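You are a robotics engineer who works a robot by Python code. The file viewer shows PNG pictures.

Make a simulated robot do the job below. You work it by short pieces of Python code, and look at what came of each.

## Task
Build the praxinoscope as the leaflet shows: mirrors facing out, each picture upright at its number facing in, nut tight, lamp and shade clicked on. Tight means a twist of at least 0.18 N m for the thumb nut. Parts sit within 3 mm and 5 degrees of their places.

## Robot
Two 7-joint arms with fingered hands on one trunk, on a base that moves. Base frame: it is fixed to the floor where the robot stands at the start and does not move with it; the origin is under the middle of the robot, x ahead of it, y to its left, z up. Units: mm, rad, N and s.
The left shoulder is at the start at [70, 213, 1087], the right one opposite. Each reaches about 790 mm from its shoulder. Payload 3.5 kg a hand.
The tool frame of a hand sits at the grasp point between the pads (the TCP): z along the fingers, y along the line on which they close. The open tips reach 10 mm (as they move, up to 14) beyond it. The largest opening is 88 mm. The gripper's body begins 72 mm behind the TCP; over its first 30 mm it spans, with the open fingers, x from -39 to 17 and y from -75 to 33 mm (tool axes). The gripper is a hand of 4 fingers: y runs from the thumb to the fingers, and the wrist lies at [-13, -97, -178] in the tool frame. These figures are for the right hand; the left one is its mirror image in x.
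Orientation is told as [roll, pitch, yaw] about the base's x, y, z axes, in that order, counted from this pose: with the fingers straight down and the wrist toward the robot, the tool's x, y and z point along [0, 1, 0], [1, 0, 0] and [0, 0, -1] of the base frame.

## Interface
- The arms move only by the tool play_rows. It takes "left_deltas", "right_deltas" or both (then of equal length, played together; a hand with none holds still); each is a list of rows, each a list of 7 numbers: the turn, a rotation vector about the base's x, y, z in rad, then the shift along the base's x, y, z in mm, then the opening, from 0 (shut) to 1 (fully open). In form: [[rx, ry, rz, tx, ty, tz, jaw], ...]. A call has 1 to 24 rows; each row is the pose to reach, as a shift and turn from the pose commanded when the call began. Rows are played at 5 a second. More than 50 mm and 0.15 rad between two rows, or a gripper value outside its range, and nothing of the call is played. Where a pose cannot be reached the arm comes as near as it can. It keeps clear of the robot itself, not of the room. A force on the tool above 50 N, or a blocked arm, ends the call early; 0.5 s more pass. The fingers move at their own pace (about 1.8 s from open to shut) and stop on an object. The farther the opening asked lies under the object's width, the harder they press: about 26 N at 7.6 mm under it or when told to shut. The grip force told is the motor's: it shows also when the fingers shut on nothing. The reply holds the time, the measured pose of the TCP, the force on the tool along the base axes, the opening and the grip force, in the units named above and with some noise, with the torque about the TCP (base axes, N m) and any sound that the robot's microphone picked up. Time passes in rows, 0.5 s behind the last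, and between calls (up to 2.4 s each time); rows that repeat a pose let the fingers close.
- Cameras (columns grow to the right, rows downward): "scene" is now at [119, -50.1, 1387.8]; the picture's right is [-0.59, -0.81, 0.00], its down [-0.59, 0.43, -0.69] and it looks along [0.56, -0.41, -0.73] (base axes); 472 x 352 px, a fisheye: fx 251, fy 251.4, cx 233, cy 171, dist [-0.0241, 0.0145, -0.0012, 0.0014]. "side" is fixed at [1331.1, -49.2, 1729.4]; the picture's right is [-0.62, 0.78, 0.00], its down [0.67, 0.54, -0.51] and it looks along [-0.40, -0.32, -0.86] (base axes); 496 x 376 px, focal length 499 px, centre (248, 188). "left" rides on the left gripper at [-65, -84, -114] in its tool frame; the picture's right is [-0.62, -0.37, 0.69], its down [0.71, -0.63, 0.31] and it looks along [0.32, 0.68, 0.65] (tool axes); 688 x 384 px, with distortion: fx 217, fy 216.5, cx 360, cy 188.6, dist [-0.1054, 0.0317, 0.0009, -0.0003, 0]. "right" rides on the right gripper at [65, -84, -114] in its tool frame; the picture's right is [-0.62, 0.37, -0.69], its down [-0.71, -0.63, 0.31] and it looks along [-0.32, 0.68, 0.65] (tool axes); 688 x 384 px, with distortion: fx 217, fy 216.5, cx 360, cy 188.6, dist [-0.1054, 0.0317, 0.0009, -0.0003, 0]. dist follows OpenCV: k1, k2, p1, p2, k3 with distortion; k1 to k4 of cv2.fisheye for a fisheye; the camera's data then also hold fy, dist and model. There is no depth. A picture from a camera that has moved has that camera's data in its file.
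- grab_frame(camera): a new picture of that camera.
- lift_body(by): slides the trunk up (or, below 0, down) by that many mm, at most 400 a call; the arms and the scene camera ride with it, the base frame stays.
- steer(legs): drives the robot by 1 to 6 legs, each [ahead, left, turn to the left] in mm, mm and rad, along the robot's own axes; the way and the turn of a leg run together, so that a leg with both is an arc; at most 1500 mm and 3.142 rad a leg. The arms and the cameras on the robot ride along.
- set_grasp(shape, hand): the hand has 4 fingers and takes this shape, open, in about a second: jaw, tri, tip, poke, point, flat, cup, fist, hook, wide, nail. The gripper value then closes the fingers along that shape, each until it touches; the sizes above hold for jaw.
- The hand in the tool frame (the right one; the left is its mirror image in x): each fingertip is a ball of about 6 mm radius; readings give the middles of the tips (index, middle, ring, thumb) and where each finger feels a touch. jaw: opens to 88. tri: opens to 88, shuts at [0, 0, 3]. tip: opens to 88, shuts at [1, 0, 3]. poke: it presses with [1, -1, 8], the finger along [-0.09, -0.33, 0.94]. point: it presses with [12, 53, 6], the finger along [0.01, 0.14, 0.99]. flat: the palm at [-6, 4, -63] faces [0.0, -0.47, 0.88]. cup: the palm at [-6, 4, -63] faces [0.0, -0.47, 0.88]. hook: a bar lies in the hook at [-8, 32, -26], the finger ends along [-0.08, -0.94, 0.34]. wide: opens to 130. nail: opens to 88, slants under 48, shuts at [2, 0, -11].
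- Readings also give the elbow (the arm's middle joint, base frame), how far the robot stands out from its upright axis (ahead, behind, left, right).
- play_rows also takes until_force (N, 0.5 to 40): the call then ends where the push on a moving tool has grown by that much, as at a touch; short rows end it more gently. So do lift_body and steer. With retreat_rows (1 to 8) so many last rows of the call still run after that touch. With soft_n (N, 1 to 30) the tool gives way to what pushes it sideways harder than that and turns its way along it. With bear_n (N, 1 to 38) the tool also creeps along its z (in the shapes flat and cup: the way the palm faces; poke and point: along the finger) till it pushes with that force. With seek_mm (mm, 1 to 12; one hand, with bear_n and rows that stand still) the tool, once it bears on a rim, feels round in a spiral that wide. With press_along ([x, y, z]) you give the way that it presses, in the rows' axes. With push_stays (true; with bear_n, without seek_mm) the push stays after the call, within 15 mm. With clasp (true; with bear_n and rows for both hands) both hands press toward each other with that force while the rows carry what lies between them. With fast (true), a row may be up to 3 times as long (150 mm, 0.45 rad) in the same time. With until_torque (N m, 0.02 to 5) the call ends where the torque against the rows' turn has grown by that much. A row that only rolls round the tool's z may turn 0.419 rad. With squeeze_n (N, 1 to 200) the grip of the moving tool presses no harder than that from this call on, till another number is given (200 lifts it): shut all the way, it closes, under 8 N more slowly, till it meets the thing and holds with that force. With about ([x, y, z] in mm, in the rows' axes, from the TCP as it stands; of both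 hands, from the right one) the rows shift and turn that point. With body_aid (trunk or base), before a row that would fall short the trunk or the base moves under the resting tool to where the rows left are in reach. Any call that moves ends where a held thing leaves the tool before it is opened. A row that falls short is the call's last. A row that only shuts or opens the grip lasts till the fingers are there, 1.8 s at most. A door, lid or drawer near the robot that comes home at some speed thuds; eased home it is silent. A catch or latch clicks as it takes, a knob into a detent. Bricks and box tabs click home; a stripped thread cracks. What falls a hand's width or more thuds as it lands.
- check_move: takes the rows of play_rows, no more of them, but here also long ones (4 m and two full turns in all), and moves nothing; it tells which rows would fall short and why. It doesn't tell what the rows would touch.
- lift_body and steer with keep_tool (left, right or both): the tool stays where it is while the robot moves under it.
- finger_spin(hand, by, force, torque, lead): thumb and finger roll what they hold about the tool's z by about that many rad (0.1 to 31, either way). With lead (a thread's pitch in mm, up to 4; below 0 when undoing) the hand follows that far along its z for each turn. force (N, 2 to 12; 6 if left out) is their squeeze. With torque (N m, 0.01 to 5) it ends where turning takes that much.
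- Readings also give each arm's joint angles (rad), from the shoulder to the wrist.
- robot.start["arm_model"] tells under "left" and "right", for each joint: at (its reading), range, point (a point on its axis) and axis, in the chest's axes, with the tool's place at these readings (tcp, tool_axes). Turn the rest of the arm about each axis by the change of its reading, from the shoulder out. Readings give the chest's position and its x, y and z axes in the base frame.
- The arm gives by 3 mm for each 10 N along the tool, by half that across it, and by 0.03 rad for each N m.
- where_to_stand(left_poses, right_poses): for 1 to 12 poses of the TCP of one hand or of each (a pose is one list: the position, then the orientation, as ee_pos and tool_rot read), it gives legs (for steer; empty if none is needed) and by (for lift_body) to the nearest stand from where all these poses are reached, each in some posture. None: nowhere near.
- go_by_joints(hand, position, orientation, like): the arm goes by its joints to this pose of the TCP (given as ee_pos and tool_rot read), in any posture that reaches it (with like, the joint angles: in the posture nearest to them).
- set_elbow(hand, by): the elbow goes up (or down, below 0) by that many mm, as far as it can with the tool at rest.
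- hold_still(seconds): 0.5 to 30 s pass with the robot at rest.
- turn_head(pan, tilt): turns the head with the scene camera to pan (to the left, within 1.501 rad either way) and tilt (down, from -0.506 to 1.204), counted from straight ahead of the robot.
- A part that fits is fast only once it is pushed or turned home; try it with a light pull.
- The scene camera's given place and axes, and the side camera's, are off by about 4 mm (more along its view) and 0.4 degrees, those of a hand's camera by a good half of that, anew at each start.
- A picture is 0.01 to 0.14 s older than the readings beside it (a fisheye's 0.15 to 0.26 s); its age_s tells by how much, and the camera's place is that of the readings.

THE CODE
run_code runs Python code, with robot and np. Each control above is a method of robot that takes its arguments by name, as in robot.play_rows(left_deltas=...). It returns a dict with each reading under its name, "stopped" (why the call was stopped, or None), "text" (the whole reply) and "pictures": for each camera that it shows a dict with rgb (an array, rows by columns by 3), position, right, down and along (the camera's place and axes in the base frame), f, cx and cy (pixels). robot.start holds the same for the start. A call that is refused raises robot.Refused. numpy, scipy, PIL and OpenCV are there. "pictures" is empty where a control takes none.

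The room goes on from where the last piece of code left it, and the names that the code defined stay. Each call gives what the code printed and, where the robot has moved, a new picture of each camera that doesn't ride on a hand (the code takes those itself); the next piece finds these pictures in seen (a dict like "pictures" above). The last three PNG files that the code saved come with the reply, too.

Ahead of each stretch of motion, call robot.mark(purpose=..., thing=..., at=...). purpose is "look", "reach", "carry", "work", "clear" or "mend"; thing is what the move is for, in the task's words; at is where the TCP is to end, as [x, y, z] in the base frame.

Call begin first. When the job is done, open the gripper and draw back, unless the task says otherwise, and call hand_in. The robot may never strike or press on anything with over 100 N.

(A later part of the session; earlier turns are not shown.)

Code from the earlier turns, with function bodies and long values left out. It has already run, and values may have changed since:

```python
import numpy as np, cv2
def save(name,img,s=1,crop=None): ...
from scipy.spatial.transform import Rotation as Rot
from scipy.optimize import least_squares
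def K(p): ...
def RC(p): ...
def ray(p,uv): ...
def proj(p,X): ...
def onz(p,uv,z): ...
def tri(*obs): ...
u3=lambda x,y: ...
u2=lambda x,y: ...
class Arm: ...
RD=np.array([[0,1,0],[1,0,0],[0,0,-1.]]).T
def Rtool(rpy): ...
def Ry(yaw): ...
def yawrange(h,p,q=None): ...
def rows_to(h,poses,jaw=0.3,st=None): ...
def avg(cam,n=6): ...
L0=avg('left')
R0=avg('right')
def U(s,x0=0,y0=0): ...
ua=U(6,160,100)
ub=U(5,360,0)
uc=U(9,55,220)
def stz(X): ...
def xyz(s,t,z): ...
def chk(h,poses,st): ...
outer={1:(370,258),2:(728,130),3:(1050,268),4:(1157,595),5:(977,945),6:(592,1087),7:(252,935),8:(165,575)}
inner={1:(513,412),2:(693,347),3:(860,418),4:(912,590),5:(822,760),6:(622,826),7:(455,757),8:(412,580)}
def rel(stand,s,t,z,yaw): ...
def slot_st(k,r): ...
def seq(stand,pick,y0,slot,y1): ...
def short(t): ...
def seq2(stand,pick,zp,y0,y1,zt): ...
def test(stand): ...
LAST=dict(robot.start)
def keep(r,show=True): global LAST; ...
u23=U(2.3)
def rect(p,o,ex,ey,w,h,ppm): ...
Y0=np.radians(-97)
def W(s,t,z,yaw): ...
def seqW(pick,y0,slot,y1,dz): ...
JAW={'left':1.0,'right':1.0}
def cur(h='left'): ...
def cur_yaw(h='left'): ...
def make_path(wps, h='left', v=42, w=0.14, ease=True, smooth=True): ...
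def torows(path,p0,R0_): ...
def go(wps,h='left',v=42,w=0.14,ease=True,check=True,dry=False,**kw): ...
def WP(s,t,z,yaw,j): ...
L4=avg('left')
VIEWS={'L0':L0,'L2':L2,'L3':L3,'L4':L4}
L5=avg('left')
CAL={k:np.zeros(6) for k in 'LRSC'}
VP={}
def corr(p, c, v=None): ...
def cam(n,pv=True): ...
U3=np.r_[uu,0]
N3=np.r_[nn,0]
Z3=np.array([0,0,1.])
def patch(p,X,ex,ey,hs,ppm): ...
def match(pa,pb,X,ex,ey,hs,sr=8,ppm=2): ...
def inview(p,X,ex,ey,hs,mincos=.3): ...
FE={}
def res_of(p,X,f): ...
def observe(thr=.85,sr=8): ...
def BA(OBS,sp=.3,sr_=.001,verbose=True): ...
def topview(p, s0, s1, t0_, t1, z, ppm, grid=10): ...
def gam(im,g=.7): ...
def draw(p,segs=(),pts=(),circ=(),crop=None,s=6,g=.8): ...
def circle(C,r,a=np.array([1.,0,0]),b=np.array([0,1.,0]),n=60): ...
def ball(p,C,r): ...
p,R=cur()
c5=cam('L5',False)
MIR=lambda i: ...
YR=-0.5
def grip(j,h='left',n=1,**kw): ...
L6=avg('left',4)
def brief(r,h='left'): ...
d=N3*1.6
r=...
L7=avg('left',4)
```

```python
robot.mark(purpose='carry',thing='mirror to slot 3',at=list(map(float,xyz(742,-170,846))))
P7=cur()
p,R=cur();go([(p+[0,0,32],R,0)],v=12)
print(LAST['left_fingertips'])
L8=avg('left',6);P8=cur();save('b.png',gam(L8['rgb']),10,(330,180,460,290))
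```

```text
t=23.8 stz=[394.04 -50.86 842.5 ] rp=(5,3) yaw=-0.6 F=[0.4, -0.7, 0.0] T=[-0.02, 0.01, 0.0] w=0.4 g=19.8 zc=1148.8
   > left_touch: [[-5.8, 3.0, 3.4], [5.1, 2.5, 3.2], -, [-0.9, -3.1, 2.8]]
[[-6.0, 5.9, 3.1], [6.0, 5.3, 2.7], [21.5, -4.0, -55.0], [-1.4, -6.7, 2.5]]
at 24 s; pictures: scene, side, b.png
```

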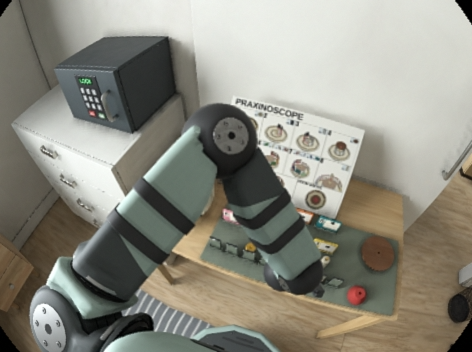

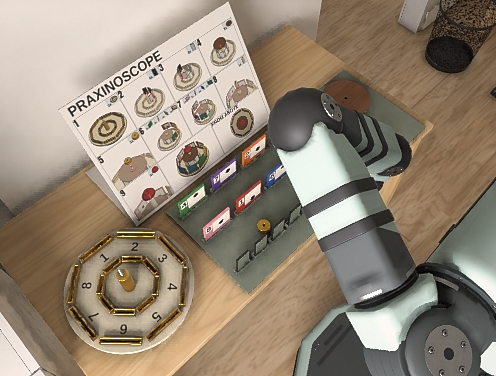

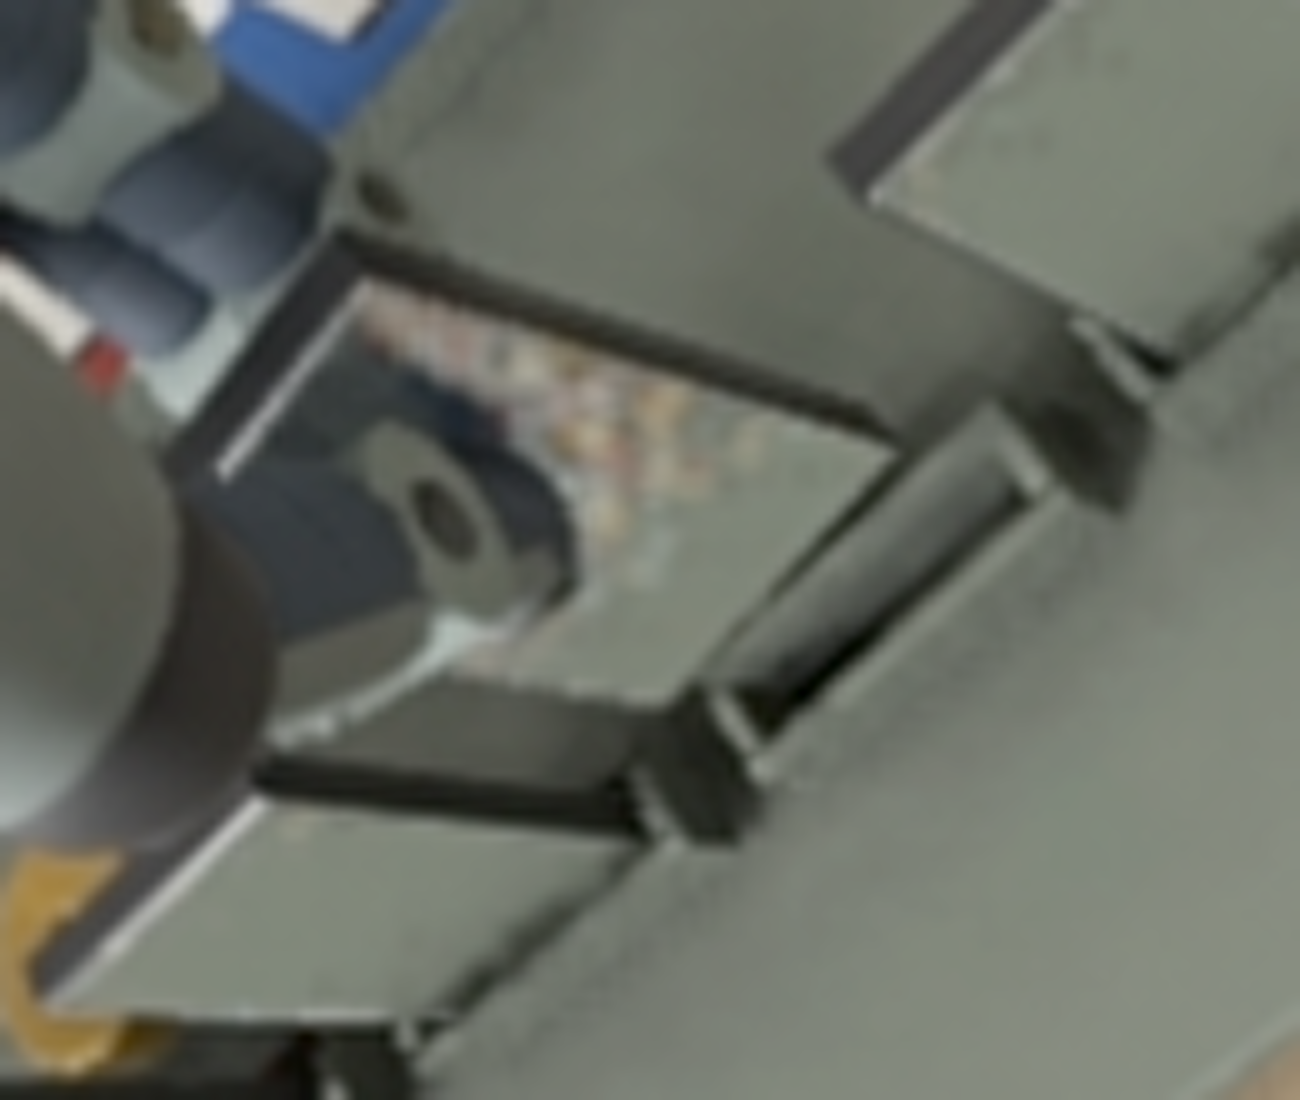

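```python
def toolcam(p,pose):
    # camera expressed in tool frame
    q=dict(p);pp,R=pose
    q['position']=R.T@(np.array(p['position'])-pp)
    for k in('right','down','along'):q[k]=R.T@np.array(p[k])
    return q
def nomcam(rgb):
    q=dict(L8);q['rgb']=rgb;q.update(NOM);return corr(q,CAL['L'])
tc=[toolcam(L8,P8),toolcam(L7,P7)]
print([ (t['position'],t['along']) for t in tc])
NOM={k:np.mean([t[k] for t in tc],0) for k in('position','right','down','along')}
# plate frame: x as tool x, y as tool y, z down ; origin at the middle of the top face
def corners(x,dim):
    w,th_,h=dim;R=Rot.from_rotvec(x[3:6]).as_matrix();C={}
    for a,sa in(('R',-1),('L',1)):
        for b,sb in(('F',-1),('B',1)):
            for c,sc in(('T',0),('D',1)): C[c+a+b]=x[:3]+R@np.array([sa*w/2,sb*th_/2,sc*h])
    return C
def linedist(p,A,B,uv):
    n=np.cross(A-p['position'],B-p['position']);n/=np.linalg.norm(n);return ray(p,uv)@n*217
def boxsegs(C):
    e=[('TRF','TLF'),('TRB','TLB'),('TRF','TRB'),('TRF','DRF'),('TRB','DRB'),('TLF','DLF'),('DRF','DLF'),('DRF','DRB'),('TLF','TLB')]
    return [(C[a],C[b]) for a,b in e]
u=U(10,330,180);c8=nomcam(L8['rgb'])
pts={'TRB':(343,232),'TRF':(368,283),'DRF':(903,452),'DLF':(665,708)}
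lns=[('TLF','DLF',(450,672)),('TRF','TLF',(225,475)),('TRB','TLB',(170,452)),('TRB','DRB',(850,405))]
def f(x):
    C=corners(x,(31.5,x[7],x[6]));R=Rot.from_rotvec(x[3:6]).as_matrix()
    r=[proj(c8,C[k])-u(*v) for k,v in pts.items()]+[[linedist(c8,C[a],C[b],u(*v))] for a,b,v in lns]
    return np.r_[np.concatenate(r)/.4,((np.array([0,-.3,3])-x[:3])@R[:,1])/.5,(x[2]+17.5)/1.5,(x[7]-5)/.5]
s=least_squares(f,[0,0,-17,0,0,0,58,5]);x=s.x;print(x[:3],np.degrees(x[3:6]),x[6:],s.fun,np.sqrt(np.diag(np.linalg.inv(s.jac.T@s.jac))))
C=corners(x,(31.5,x[7],x[6]));print(np.mean([C[k] for k in C if k[0]=='D'],0))
save('a.png',draw(c8,boxsegs(C),crop=(330,180,460,290),s=8))
print(stz(tri((cam('L4'),u23(858,881)),(cam('L5'),u23(735,878)),(cam('S0'),ua(528,1163)),(cam('L0'),ub(190,397)))[0]))
```

```text
[(array([ -63.89,  -83.82, -113.97]), array([0.32, 0.68, 0.65])), (array([ -64.1 ,  -84.46, -113.1 ]), array([0.32, 0.68, 0.65]))]
[  1.37  -0.12 -15.98] [ 0.55 -2.23 -3.01] [62.25  4.88] [-0.51  0.47  1.16  0.04  0.37 -0.3  -0.25 -0.04 -0.97 -1.1  -0.04  0.44 -0.11  1.01 -0.24] [0.38 0.72 0.84 0.03 0.02 0.02 3.01 0.27]
[-1.07 -0.65 46.22]
[626.71  -6.65 764.97]
at 24 s; pictures: a.png
```

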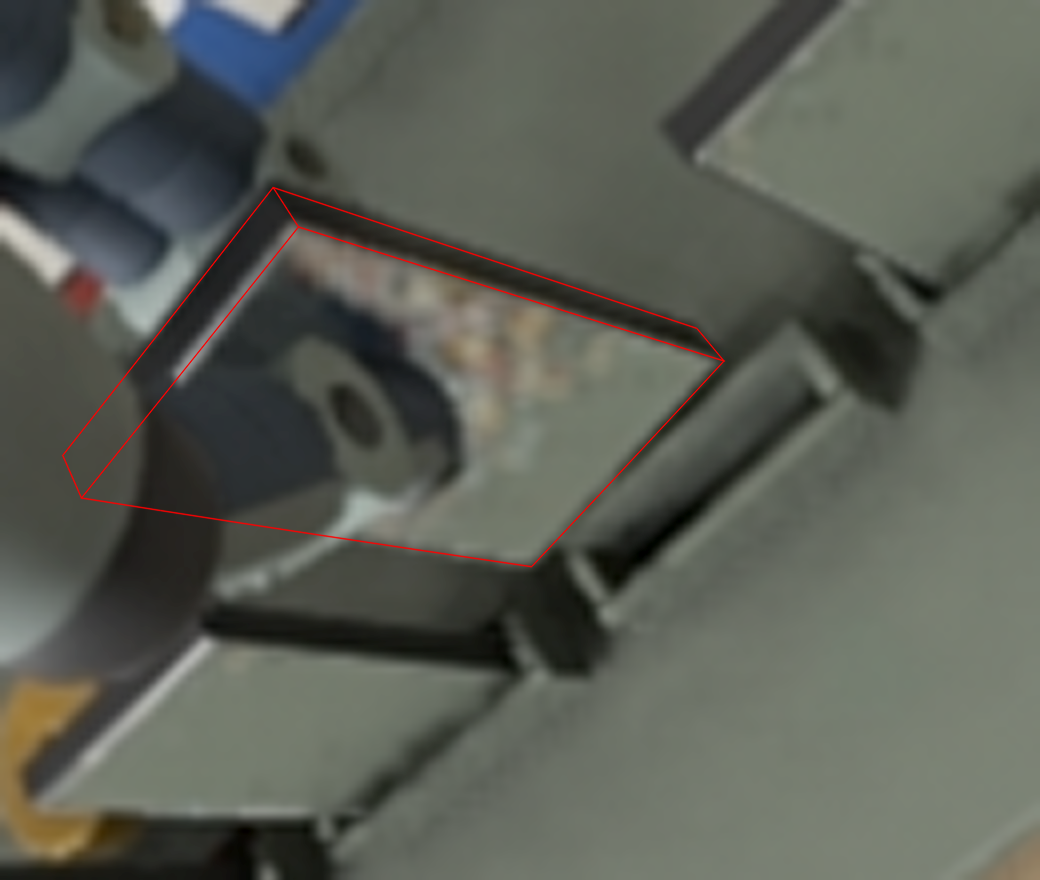

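```python
for z in(808,812):
    Xo=onz(cam('S0'),[uc(*outer[k]) for k in range(1,9)],z);Xi=onz(cam('S0'),[uc(*inner[k]) for k in range(1,9)],z)
    c=Xo.mean(0);print(z,stz(c),stz(Xi.mean(0)),np.linalg.norm(Xo-c,axis=1).mean(),np.linalg.norm(Xi-c,axis=1).mean(),(np.degrees(np.arctan2(*(Xo-c)[:,1::-1].T))+97+45*np.arange(8)+180)%360-180)
X,e=tri((cam('S0'),uc(573,443)),(cam('L4'),u23(553,766)),(cam('R1'),u23(930,328)));print(stz(X),e)
X,e=tri((cam('S0'),uc(610,497)),(cam('L4'),u23(591,761)),(cam('R1'),u23(906,339)));print(stz(X),e)
```

```text
808 [ 788.58 -168.95  808.  ] [ 788.4  -169.71  808.  ] 106.50645636705082 53.87642895684205 [-0.13 -0.5  -0.91 -0.62 -0.7  -0.47  0.16 -0.8 ]
812 [ 788.85 -167.27  812.  ] [ 788.68 -168.02  812.  ] 106.04685762642382 53.64394033838018 [-0.13 -0.5  -0.91 -0.62 -0.7  -0.47  0.16 -0.8 ]
[ 789.49 -167.91  895.95] [array([-0.2, -0. ]), array([ 0.1, -0.7]), array([-0.2, -0.4])]
[ 788.37 -167.59  862.61] [array([0.4, 0.3]), array([ 0.8, -0.3]), array([ 0.7, -0.2])]
at 24 s; pictures: none, as the robot has not moved
```

```python
DC=(789,-168)
p,R=cur();s_,t_,_=stz(p)
go([WP(s_,t_,885,YR,0),WP(s_+60,-85,897,20,0),WP(690,-160,895,80,0)])
L9=avg('left',6);P9=cur();VIEWS['L9']=L9;save('a.png',L9['rgb'],2.3);print(LAST['left_joint angles'])
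```

```text
t=26.9 stz=[ 690.41 -158.04  895.4 ] rp=(-6,-2) yaw=80.2 F=[-0.1, -0.2, -0.8] T=[0.02, 0.0, -0.01] w=0.0 g=20.6 zc=1146.6
   > left_touch: [[-7.4, 2.1, 2.9], [6.4, 0.7, 3.1], -, [0.2, -3.8, 1.8]]
[2.147, 0.134, 0.496, 1.721, 1.175, -0.195, 1.103]
at 27 s; pictures: scene, side, a.png
```

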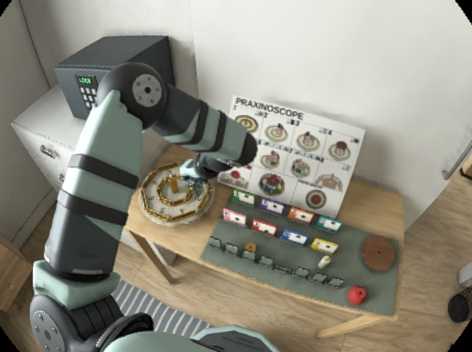

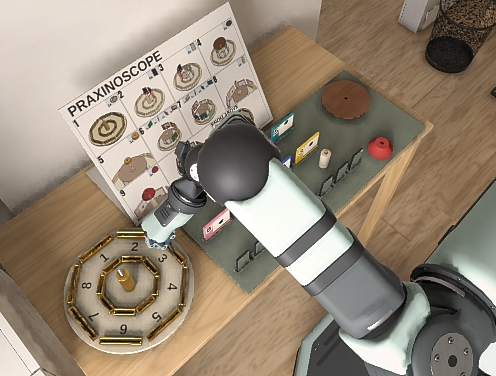

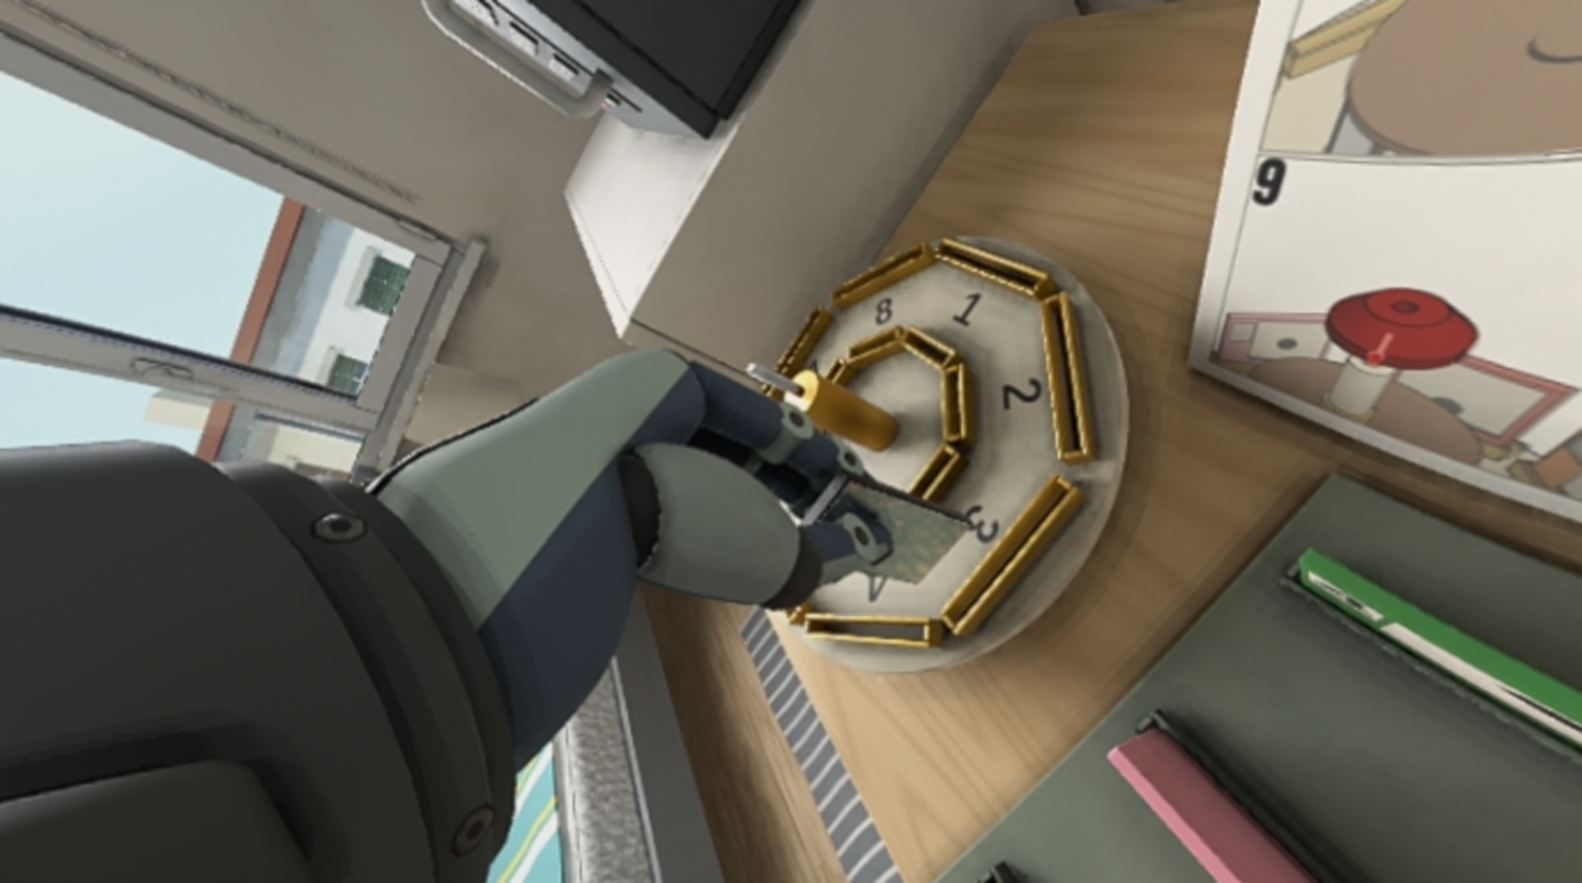

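```python
VIEWS['L6']['skip']=()
S1=avg('side');C3=avg('scene');VIEWS['C3']=C3
for k in range(1,9):
    a=np.radians(45*(k-1));FE['dig%d'%k]['X']=xyz(*slot_st(k,79),804)
OBS=observe(.85,6);print(len(OBS));BA(OBS)
for f,d in FE.items():
    if f.startswith('dig'):print(f,stz(d['X']),d.get('sd'),d.get('n'))
save('a.png',topview(cam('L9'),660,920,-300,-40,812,5.5));save('b.png',gam(L9['rgb']),8,(330,95,500,295))
```

```text
216
L mrad [-0.14 -1.25 -1.1 ] mm [1.36 0.86 0.23] sd [0.87 1.07 0.83] [1.1  0.58 1.06]
R mrad [4.35 0.13 0.45] mm [ 1.32  1.41 -0.72] sd [1.42 1.58 1.11] [1.22 0.81 1.08]
S mrad [ 5.47 -4.63 -1.19] mm [-1.85 -2.08 -5.38] sd [2.21 2.04 1.47] [2.04 2.29 1.7 ]
C mrad [-1.93  3.47  1.27] mm [ 3.1  -0.59  8.38] sd [1.56 1.64 1.12] [1.22 1.55 1.32]
C0 11 med 0.04 [ 0.33  0.42 -0.14] [-0.06  0.03 -0.03]
C1 15 med 0.05 [ 0.07  0.83 -0.19] [-0.08 -0.02  0.07]
C2 21 med 0.04 [-0.27 -0.9  -0.31] [ 0.1  -0.01  0.01]
C3 26 med 0.04 [-0.17 -0.27  0.66] [ 0.06 -0.   -0.04]
L0 9 med 0.11 [ 0.21  0.21 -0.11] [-0.09  0.04  0.09]
L2 12 med 0.04 [ 0.09 -1.46 -0.14] [ 0.35  0.11 -0.04]
L3 14 med 0.02 [ 0.09  1.22 -0.09] [-0.11  0.03  0.19]
L4 20 med 0.03 [-0.48 -0.91 -0.01] [ 0.2  -0.02 -0.1 ]
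L5 18 med 0.03 [-0.03 -0.21  0.05] [ 0.05 -0.33 -0.01]
L6 15 med 0.01 [0.19 0.86 0.17] [-0.3   0.21 -0.12]
L9 3 med 0.03 [-0.07  0.23  0.08] [-0.08 -0.02  0.  ]
R0 6 med 0.09 [ 2.17 -0.61  0.17] [ 0.05  0.38 -0.08]
R1 12 med 0.06 [-0.61  0.33  0.22] [-0.03 -0.12  0.16]
R2 4 med 0.07 [-1.35  0.28 -0.37] [ 0.   -0.23 -0.09]
S0 30 med 0.03 [ 0.11 -0.09 -0.02] [-0.01 -0.01 -0.01]
dig1 [ 790.34 -247.1   803.04] [0.69 0.53 1.72] 4
dig2 [ 734.01 -223.77  803.06] [0.57 0.47 1.69] 5
dig3 [ 710. -168.  804.] None None
dig4 [ 732.3  -112.59  803.78] [2.17 1.01 2.2 ] 4
dig5 [788.35 -88.81 803.28] [1.2  0.65 1.77] 4
dig6 [ 841.82 -109.63  806.13] [1.44 0.75 1.87] 6
dig7 [ 868. -168.  804.] None None
dig8 [ 845.1  -224.4   802.66] [0.74 0.58 1.73] 2
at 27 s; pictures: a.png, b.png
```

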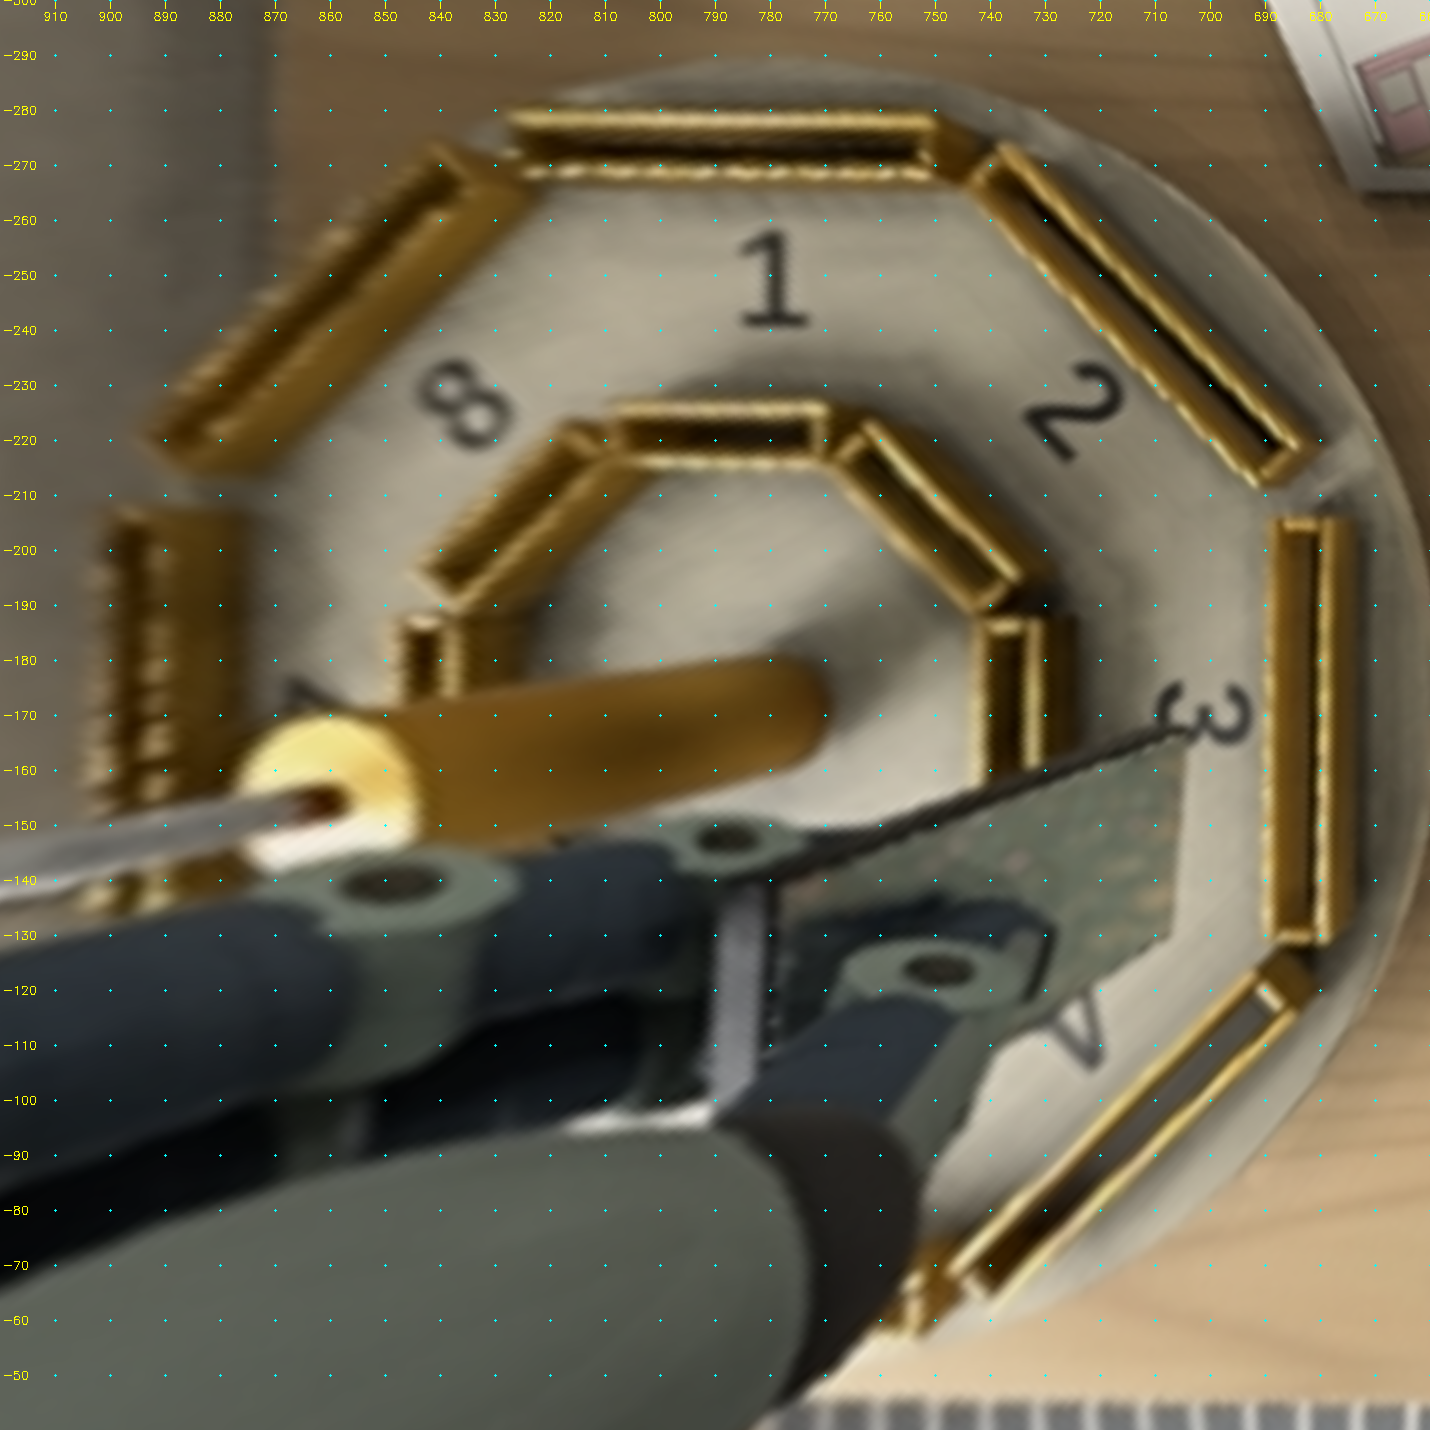

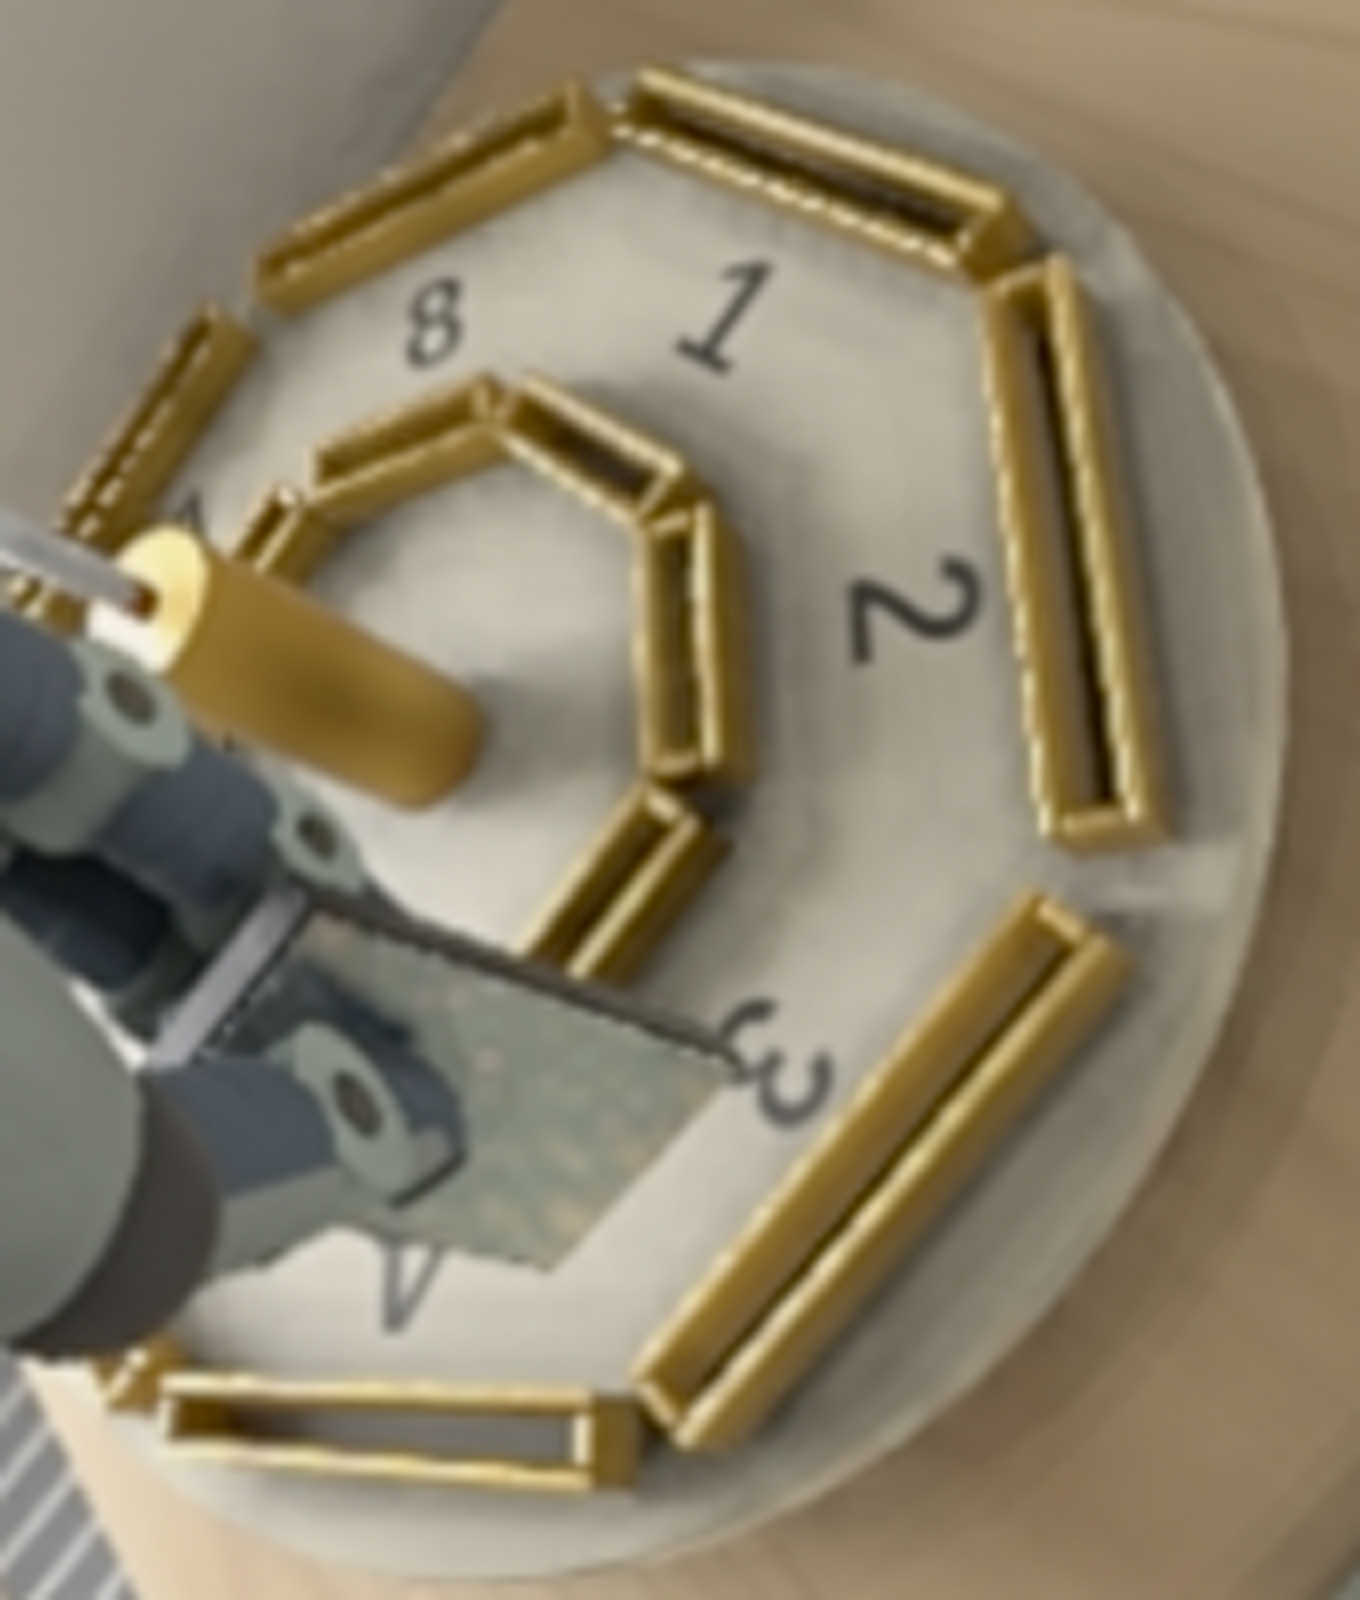

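```python
from scipy.ndimage import map_coordinates
TCS=[toolcam(L7,P7),toolcam(L8,P8),toolcam(L9,P9),toolcam(L0,(np.array(robot.start['left_ee_pos']),Rtool(robot.start['left_tool_rot'])))]
def updnom():
    global NOM
    NOM={k:np.mean([t[k] for t in TCS],0) for k in('position','right','down','along')}
updnom();print([t['position'] for t in TCS])
def edgepts(p,A,B,f0,f1,rng,n=None,img=None):
    img=p['rgb'].astype(np.float32) if img is None else img
    a,b=proj(p,A+f0*(B-A)),proj(p,A+f1*(B-A));n=n or max(3,int(np.linalg.norm(b-a)/2));out=[]
    for f in np.linspace(f0,f1,n):
        c=proj(p,A+f*(B-A));d=proj(p,A+(f+.01)*(B-A))-c;d/=np.linalg.norm(d);nr=np.array([-d[1],d[0]])
        o=np.arange(-rng-1,rng+1.01,.25);pr=0
        for k in(-1,0,1):
            q=c+o[:,None]*nr+k*d;pr=pr+np.stack([map_coordinates(img[...,ch],[q[:,1],q[:,0]],order=1,mode='nearest') for ch in range(3)],1)/3
        g=np.linalg.norm(pr[4:]-pr[:-4],axis=1);o=o[2:-2];gs=g*np.exp(-.5*(o/(rng*1.2))**2);i=gs.argmax()
        if i in(0,1,len(o)-1,len(o)-2) or g[i]<7:continue
        lo,hi=max(0,i-3),min(len(o),i+4);wt=np.clip(g[lo:hi]-.5*g[i],0,None)
        out.append(c+nr*(wt@o[lo:hi]/wt.sum()))
    return out
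MEDG=[('DRF','DLF',.1,.9),('TLF','DLF',.62,.95),('TRB','DRB',.25,.93),('TRF','DRF',.1,.6),('TRB','TLB',.08,.55)]
def fitplate(c,x0,dim,zb,edges=MEDG,rngs=(4,2.5,1.5,1.2),ypin=-.5,zsd=.7,pts=None):
    x=np.array(x0,float)
    def pri(x):
        R=Rot.from_rotvec(x[3:6]).as_matrix();bot=x[:3]+R[:,2]*dim[2]
        return [((np.array([0,ypin,3])-x[:3])@R[:,1])/.7,(bot[2]-zb)/zsd,x[3]/.15,x[4]/.08,x[5]/.08]
    if pts:
        x=least_squares(lambda x:np.r_[np.concatenate([proj(c,corners(x,dim)[k])-v for k,v in pts.items()])/.5,pri(x)],x).x
    for rng in rngs:
        C=corners(x,dim);E=[(a,b,edgepts(c,C[a],C[b],f0,f1,rng)) for a,b,f0,f1 in edges];E=[(a,b,np.array(e)) for a,b,e in E if len(e)>1]
        def f(x):
            C=corners(x,dim);r=np.concatenate([linedist(c,C[a],C[b],e) for a,b,e in E])/.4
            return np.r_[np.sign(r)*np.sqrt(np.log1p(r*r))*.6,pri(x)]
        x=least_squares(f,x,x_scale=[1,1,1,.02,.02,.02]).x
    C=corners(x,dim);R=Rot.from_rotvec(x[3:6]).as_matrix()
    print('top',x[:3],'rot deg',np.degrees(x[3:6]),'bottom',x[:3]+R[:,2]*dim[2],'res',[(len(e),round(float(np.median(linedist(c,C[a],C[b],e))),2)) for a,b,e in E],'pri',np.round(pri(x)[:2],1))
    return x
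c9=nomcam(L9['rgb']);u=U(8,330,95)
for h_,zb in((60,43),(62,45),(64,46.5)):
    xm=fitplate(c9,x[:6],(31.5,5,h_),zb,rngs=(2,1.5,1.2),pts={'DRF':u(745,1080),'DLF':u(548,1272),'TRF':u(318,915)})
MD=(31.5,5,62);xm=fitplate(c9,x[:6],MD,45,rngs=(2,1.5,1.2),pts={'DRF':u(745,1080),'DLF':u(548,1272),'TRF':u(318,915)})
def worldC(x,dim,pose): return {k:pose[0]+pose[1]@v for k,v in corners(x,dim).items()}
Cw=worldC(xm,MD,P9);cS=corr(S1,CAL['S'],VP['S0']);cC=cam('C3')
def around(p,X,r): u_,v_=np.round(proj(p,X)).astype(int);return(max(0,u_-r),max(0,v_-r),u_+r,v_+r)
save('a.png',np.hstack([draw(c9,boxsegs(corners(xm,MD)),crop=(340,190,440,270),s=8),draw(cS,boxsegs(Cw),crop=around(cS,Cw['DRF'],20),s=16),draw(cC,boxsegs(Cw),crop=around(cC,Cw['DRF'],20),s=16)]))
```

```text
[array([ -64.1 ,  -84.46, -113.1 ]), array([ -63.89,  -83.82, -113.97]), array([ -65.26,  -82.65, -111.98]), array([ -64.06,  -83.81, -113.91])]
top [  0.44  -0.54 -15.64] rot deg [ 4.1  -2.78 -1.69] bottom [-2.53 -4.78 44.14] res [(14, -0.03), (8, -0.04), (17, -0.18), (15, 0.11), (10, -0.15)] pri [2.  1.6]
top [  0.4   -0.86 -15.88] rot deg [ 2.79 -2.03 -2.45] bottom [-1.86 -3.82 46.01] res [(14, -0.01), (8, 0.01), (17, -0.23), (15, 0.14), (10, -0.13)] pri [1.8 1.4]
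top [  0.18  -1.37 -16.41] rot deg [ 1.51 -1.28 -2.97] bottom [-1.3  -3.02 47.55] res [(14, -0.01), (8, 0.03), (17, -0.26), (15, 0.15), (10, -0.14)] pri [2.  1.5]
top [  0.4   -0.86 -15.88] rot deg [ 2.79 -2.03 -2.45] bottom [-1.86 -3.82 46.01] res [(14, -0.01), (8, 0.01), (17, -0.23), (15, 0.14), (10, -0.13)] pri [1.8 1.4]
at 27 s; pictures: none, as the robot has not moved
```

```python
def mirx(t):
    M=np.diag([-1,1,1.]);return {'position':M@t['position'],'right':-M@t['right'],'down':M@t['down'],'along':M@t['along']}
sp_=lambda h:(np.array(robot.start[h+'_ee_pos']),Rtool(robot.start[h+'_tool_rot']))
TCS=[toolcam(L0,sp_('left')),mirx(toolcam(R0,sp_('right'))),toolcam(L7,P7),toolcam(L8,P8),mirx(toolcam(avg('right',1),cur('right')))]
for t in TCS:print(t['position'],t['along']*1e3,t['right']*1e3)
NOM={k:np.mean([t[k] for t in TCS],0) for k in('position','right','down','along')}
def campose(p):
    R=RC(p).T@RC(NOM);return np.array(p['position'])-R@NOM['position'],R
def pstr(pose):
    e=Rot.from_matrix(pose[1]@RD.T).as_euler('xyz');return f"stz={stz(pose[0])} rp=({e[0]*1e3:.0f},{e[1]*1e3:.0f}) yaw={(np.degrees(e[2]-Y0)+180)%360-180:.1f}"
for n,p_ in(('L4',L4),('L5',L5),('L6',L6),('L7',L7),('L8',L8),('L9',L9)):print(n,pstr(campose(p_)))
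P9=campose(L9);c9=nomcam(L9['rgb']);xm=fitplate(c9,xm,MD,45,rngs=(1.5,1.2));Cw=worldC(xm,MD,P9)
save('a.png',np.hstack([draw(c9,boxsegs(corners(xm,MD)),crop=(340,190,440,270),s=6),draw(cS,boxsegs(Cw),crop=around(cS,Cw['DRF'],20),s=12),draw(cC,boxsegs(Cw),crop=around(cC,Cw['DRF'],20),s=12)]))
```

```text
[ -64.06  -83.81 -113.91] [323.04 683.65 654.39] [-620.98 -368.61  691.71]
[ -67.3   -82.62 -115.32] [322.7  684.85 653.32] [-620.7  -368.01  692.37]
[ -64.1   -84.46 -113.1 ] [324.72 682.34 654.98] [-619.54 -369.96  692.27]
[ -63.89  -83.82 -113.97] [323.33 683.42 654.58] [-620.07 -369.42  692.02]
[ -65.59  -84.37 -113.38] [323.16 685.78 652.12] [-620.01 -367.06  693.42]
L4 stz=[387.38 -73.7  961.97] rp=(5,-1) yaw=-0.0
L5 stz=[396.39 -50.05 863.53] rp=(-6,2) yaw=-0.1
L6 stz=[395.17 -51.04 810.73] rp=(5,3) yaw=-0.6
L7 stz=[395.77 -50.04 810.67] rp=(7,3) yaw=-0.6
L8 stz=[395.13 -50.76 842.46] rp=(5,4) yaw=-0.6
L9 stz=[ 691.53 -158.09  893.65] rp=(-3,-2) yaw=80.3
top [ -0.13  -0.47 -16.14] rot deg [ 2.92 -2.13 -2.54] bottom [-2.51 -3.58 45.74] res [(14, -0.01), (8, 0.02), (18, -0.23), (15, 0.13), (10, -0.07)] pri [1.4 1.1]
at 27 s; pictures: a.png
```

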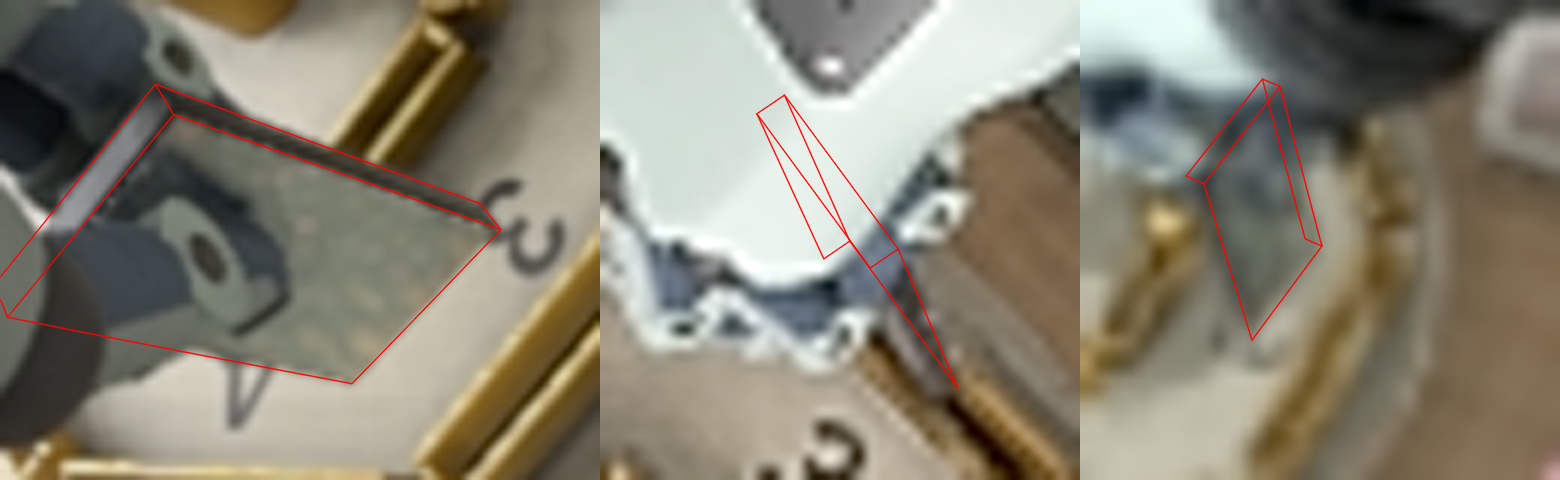

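```python
TCS=[toolcam(L0,sp_('left')),toolcam(L7,P7),toolcam(L8,P8)]
NOM={k:np.mean([t[k] for t in TCS],0) for k in('position','right','down','along')}
RLOG=[]
_keep=keep
def keep(r,show=True):
    _keep(r,show)
    a=robot.grab_frame(camera='right')['pictures']['right'];b=robot.grab_frame(camera='left')['pictures']['left']
    RLOG.append((r['time_s'],np.array(r['right_ee_pos']),a['position'],np.array(r['chest position']),toolcam({k:b[k] for k in NOM},cur('left'))))
    return r
ZR=813.;ZP=803.;RI=53.1;RO=105.6;YP=-0.5
def slotframe(k,r):
    a=np.radians(45*(k-1)-YP);out=-np.sin(a)*U3-np.cos(a)*N3
    return xyz(*DC,ZR)+r*out,out
def slotsegs(k,r,L,wd=9.5,col=(0,255,255)):
    c,o=slotframe(k,r);e=np.cross(Z3,o);P=[c+a*L/2*e+b*wd/2*o for a,b in((1,1),(1,-1),(-1,-1),(-1,1))]
    return [(P[i],P[(i+1)%4],col) for i in range(4)]
def target(k,r,inward,x,dim,gap,off=(0,0),roll=0):
    c,o=slotframe(k,r);y=-o if inward else o;z=-Z3;Rw=np.array([np.cross(y,z),y,z]).T@Rot.from_rotvec([0,roll,0]).as_matrix()
    Rp=Rot.from_rotvec(x[3:6]).as_matrix();bot=x[:3]+Rp[:,2]*dim[2];Rt=Rw@Rp.T
    return c+gap*Z3+off[0]*Rw[:,0]+off[1]*y-Rt@bot,Rt
def status(k,r,inward,x,dim,pose):
    c,o=slotframe(k,r);y=-o if inward else o;Rw=np.array([np.cross(y,-Z3),y,-Z3]).T
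    Rp=Rot.from_rotvec(x[3:6]).as_matrix();bot=pose[0]+pose[1]@(x[:3]+Rp[:,2]*dim[2])
    e=Rw.T@(bot-c);a=np.degrees(Rot.from_matrix(Rw.T@pose[1]@Rp).as_rotvec());print('bottom vs slot (along,across,depth)',e,'tilt deg',a);return e,a
xm=fitplate(nomcam(L9['rgb']),xm,MD,45,rngs=(1.5,1.2))
T=target(3,RI,True,xm,MD,5)
go([(T[0]+[0,0,14]-8*U3,T[1],0),(*T,0)],v=30)
def look(n=4):
    global Lc,Pc,cw
    Lc=avg('left',n);Pc=campose(Lc);cw=corr(Lc,CAL['L']);print('cam pose',pstr(Pc));return Lc
look();VIEWS['L10']=Lc
xm=fitplate(nomcam(Lc['rgb']),xm,MD,45);status(3,RI,True,xm,MD,Pc)
def show(k,r,L,x,dim,name='a.png',crop=(340,170,470,290),s=6):
    sg=sum([slotsegs(j,r,L) for j in((k-2)%8+1,k,k%8+1)],[])
    save(name,np.hstack([draw(cw,crop=crop,s=s),draw(cw,sg+boxsegs(worldC(x,dim,Pc)),crop=crop,s=s)]))
show(3,RI,36.8,xm,MD)
```

```text
top [  0.83  -0.84 -15.86] rot deg [ 3.01 -2.12 -2.46] bottom [-1.53 -4.04 46.01] res [(14, -0.02), (8, 0.04), (17, -0.23), (15, 0.14), (10, -0.14)] pri [1.9 1.4]
t=28.2 stz=[ 738.83 -169.22  865.4 ] rp=(41,-52) yaw=87.1 F=[0.7, -0.3, 0.4] T=[0.0, 0.01, 0.0] w=0.0 g=20.2 zc=1146.6
   > left_touch: [[-7.5, 3.5, 3.5], [6.7, 0.7, 2.6], -, [0.0, -3.6, 2.3]]
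cam pose stz=[ 739.81 -169.03  863.86] rp=(43,-54) yaw=87.2
top [  0.98  -0.97 -15.83] rot deg [ 2.99 -2.26 -3.18] bottom [-1.56 -4.13 46.03] res [(14, 0.04), (7, 1.03), (18, -0.17), (15, 0.09), (10, -0.09)] pri [2.  1.5]
bottom vs slot (along,across,depth) [-0.96  2.28 -4.65] tilt deg [-0.16  0.11 -0.91]
at 28 s; pictures: scene, side, a.png
```

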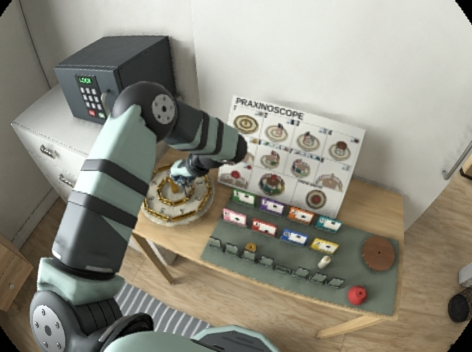

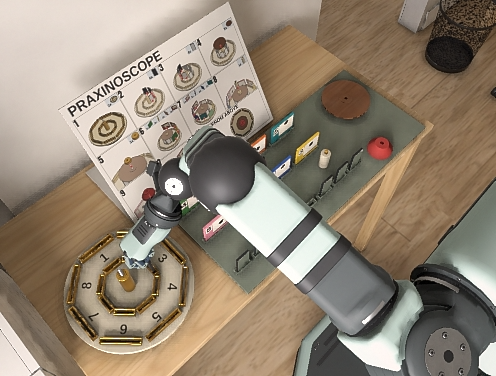

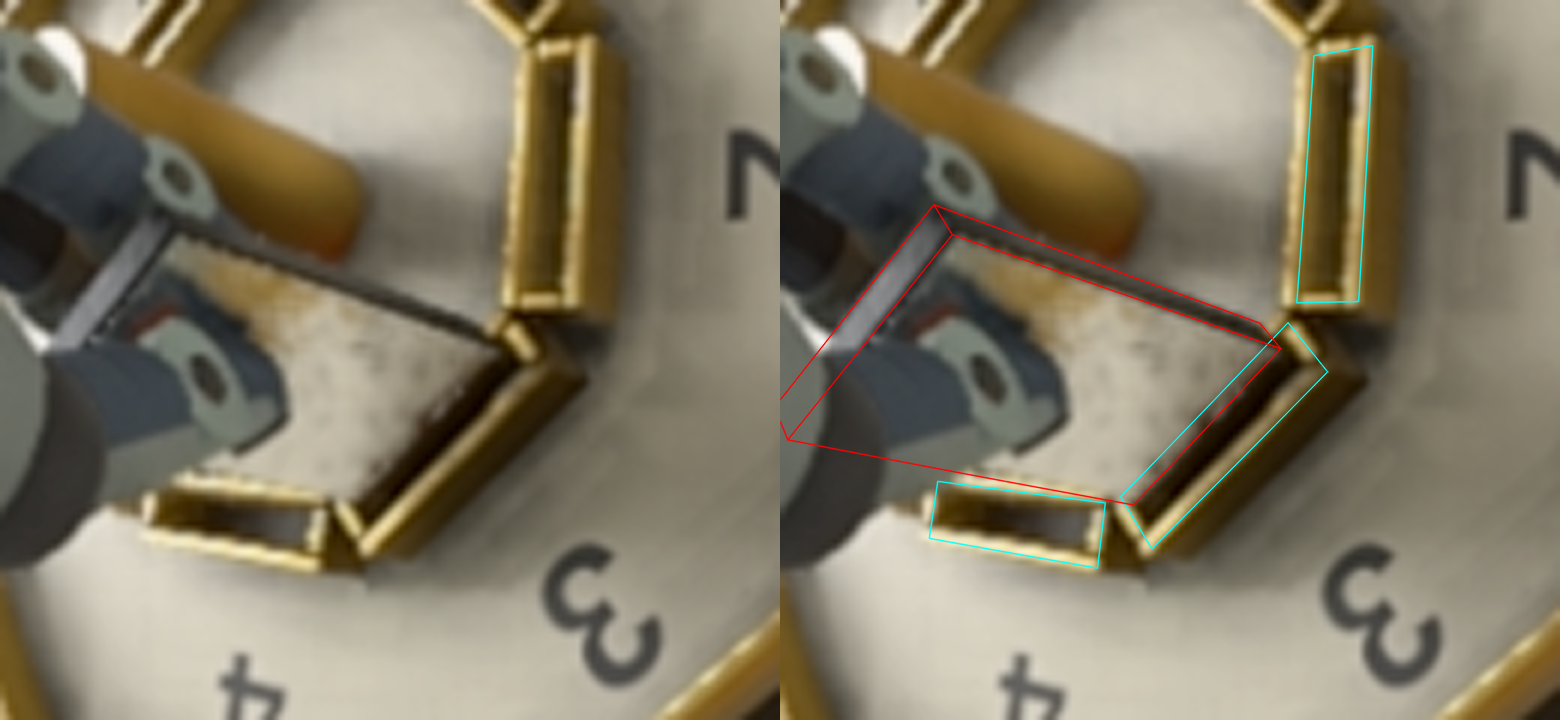

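```python
OBS=observe(.85,4);BA(OBS,verbose=False);print(CAL['L'][:3]*1e3,CAL['L'][3:]);
for v in('L9','L10'):print(v,VP[v][:3]*1e3,VP[v][3:],sum(o[1]==v for o in OBS))
for f,d in FE.items():
    if f.startswith('dig'):print(f,stz(d['X']),d.get('sd'),d.get('n'))
def ovl(im,segs,s1,t0_,ppm):
    for sg in segs:
        a,b=[(int(round((s1-stz(P)[0])*ppm*16)),int(round((stz(P)[1]-t0_)*ppm*16))) for P in sg[:2]]
        cv2.line(im,a,b,sg[2] if len(sg)>2 else(255,0,0),1,cv2.LINE_AA,4)
    return im
sg=sum([slotsegs(j,RI,36.8) for j in range(1,9)],[])
save('a.png',np.hstack([ovl(topview(cam(n),720,800,-235,-115,813,9.5),sg,800,-235,9.5) for n in('L9','L10')]))
for l in RLOG:print(l)
```

```text
[ 0.08 -0.91 -0.27] [ 1.07  1.04 -0.29]
L9 [0.1  0.9  0.23] [-0.28  0.01  0.06] 3
L10 [ 0.08 -0.61  0.04] [ 0.21  0.01 -0.12] 5
dig1 [ 789.64 -247.18  803.59] [0.62 0.42 1.66] 5
dig2 [ 733.4  -223.85  803.47] [0.47 0.37 1.64] 6
dig3 [ 709.79 -167.66  803.27] [0.42 0.43 1.67] 2
dig4 [ 731.75 -112.11  804.79] [2.17 1.   2.17] 4
dig5 [788.35 -88.81 803.28] [1.2  0.65 1.77] 4
dig6 [ 841.82 -109.63  806.13] [1.44 0.75 1.87] 6
dig7 [ 868.69 -168.53  803.95] [0.69 0.52 1.66] 2
dig8 [ 844.12 -224.56  803.4 ] [0.66 0.46 1.65] 3
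(28.2, array([ 423. , -163.9, 1111.3]), array([ 496.5,  -86.5, 1226.2]), array([ 904.3,  116.3, 1146.6]), {'position': array([ -64.18,  -83.24, -111.8 ]), 'right': array([-0.62, -0.37,  0.69]), 'down': array([ 0.71, -0.63,  0.3 ]), 'along': array([0.33, 0.68, 0.65])})
at 28 s; pictures: a.png
```

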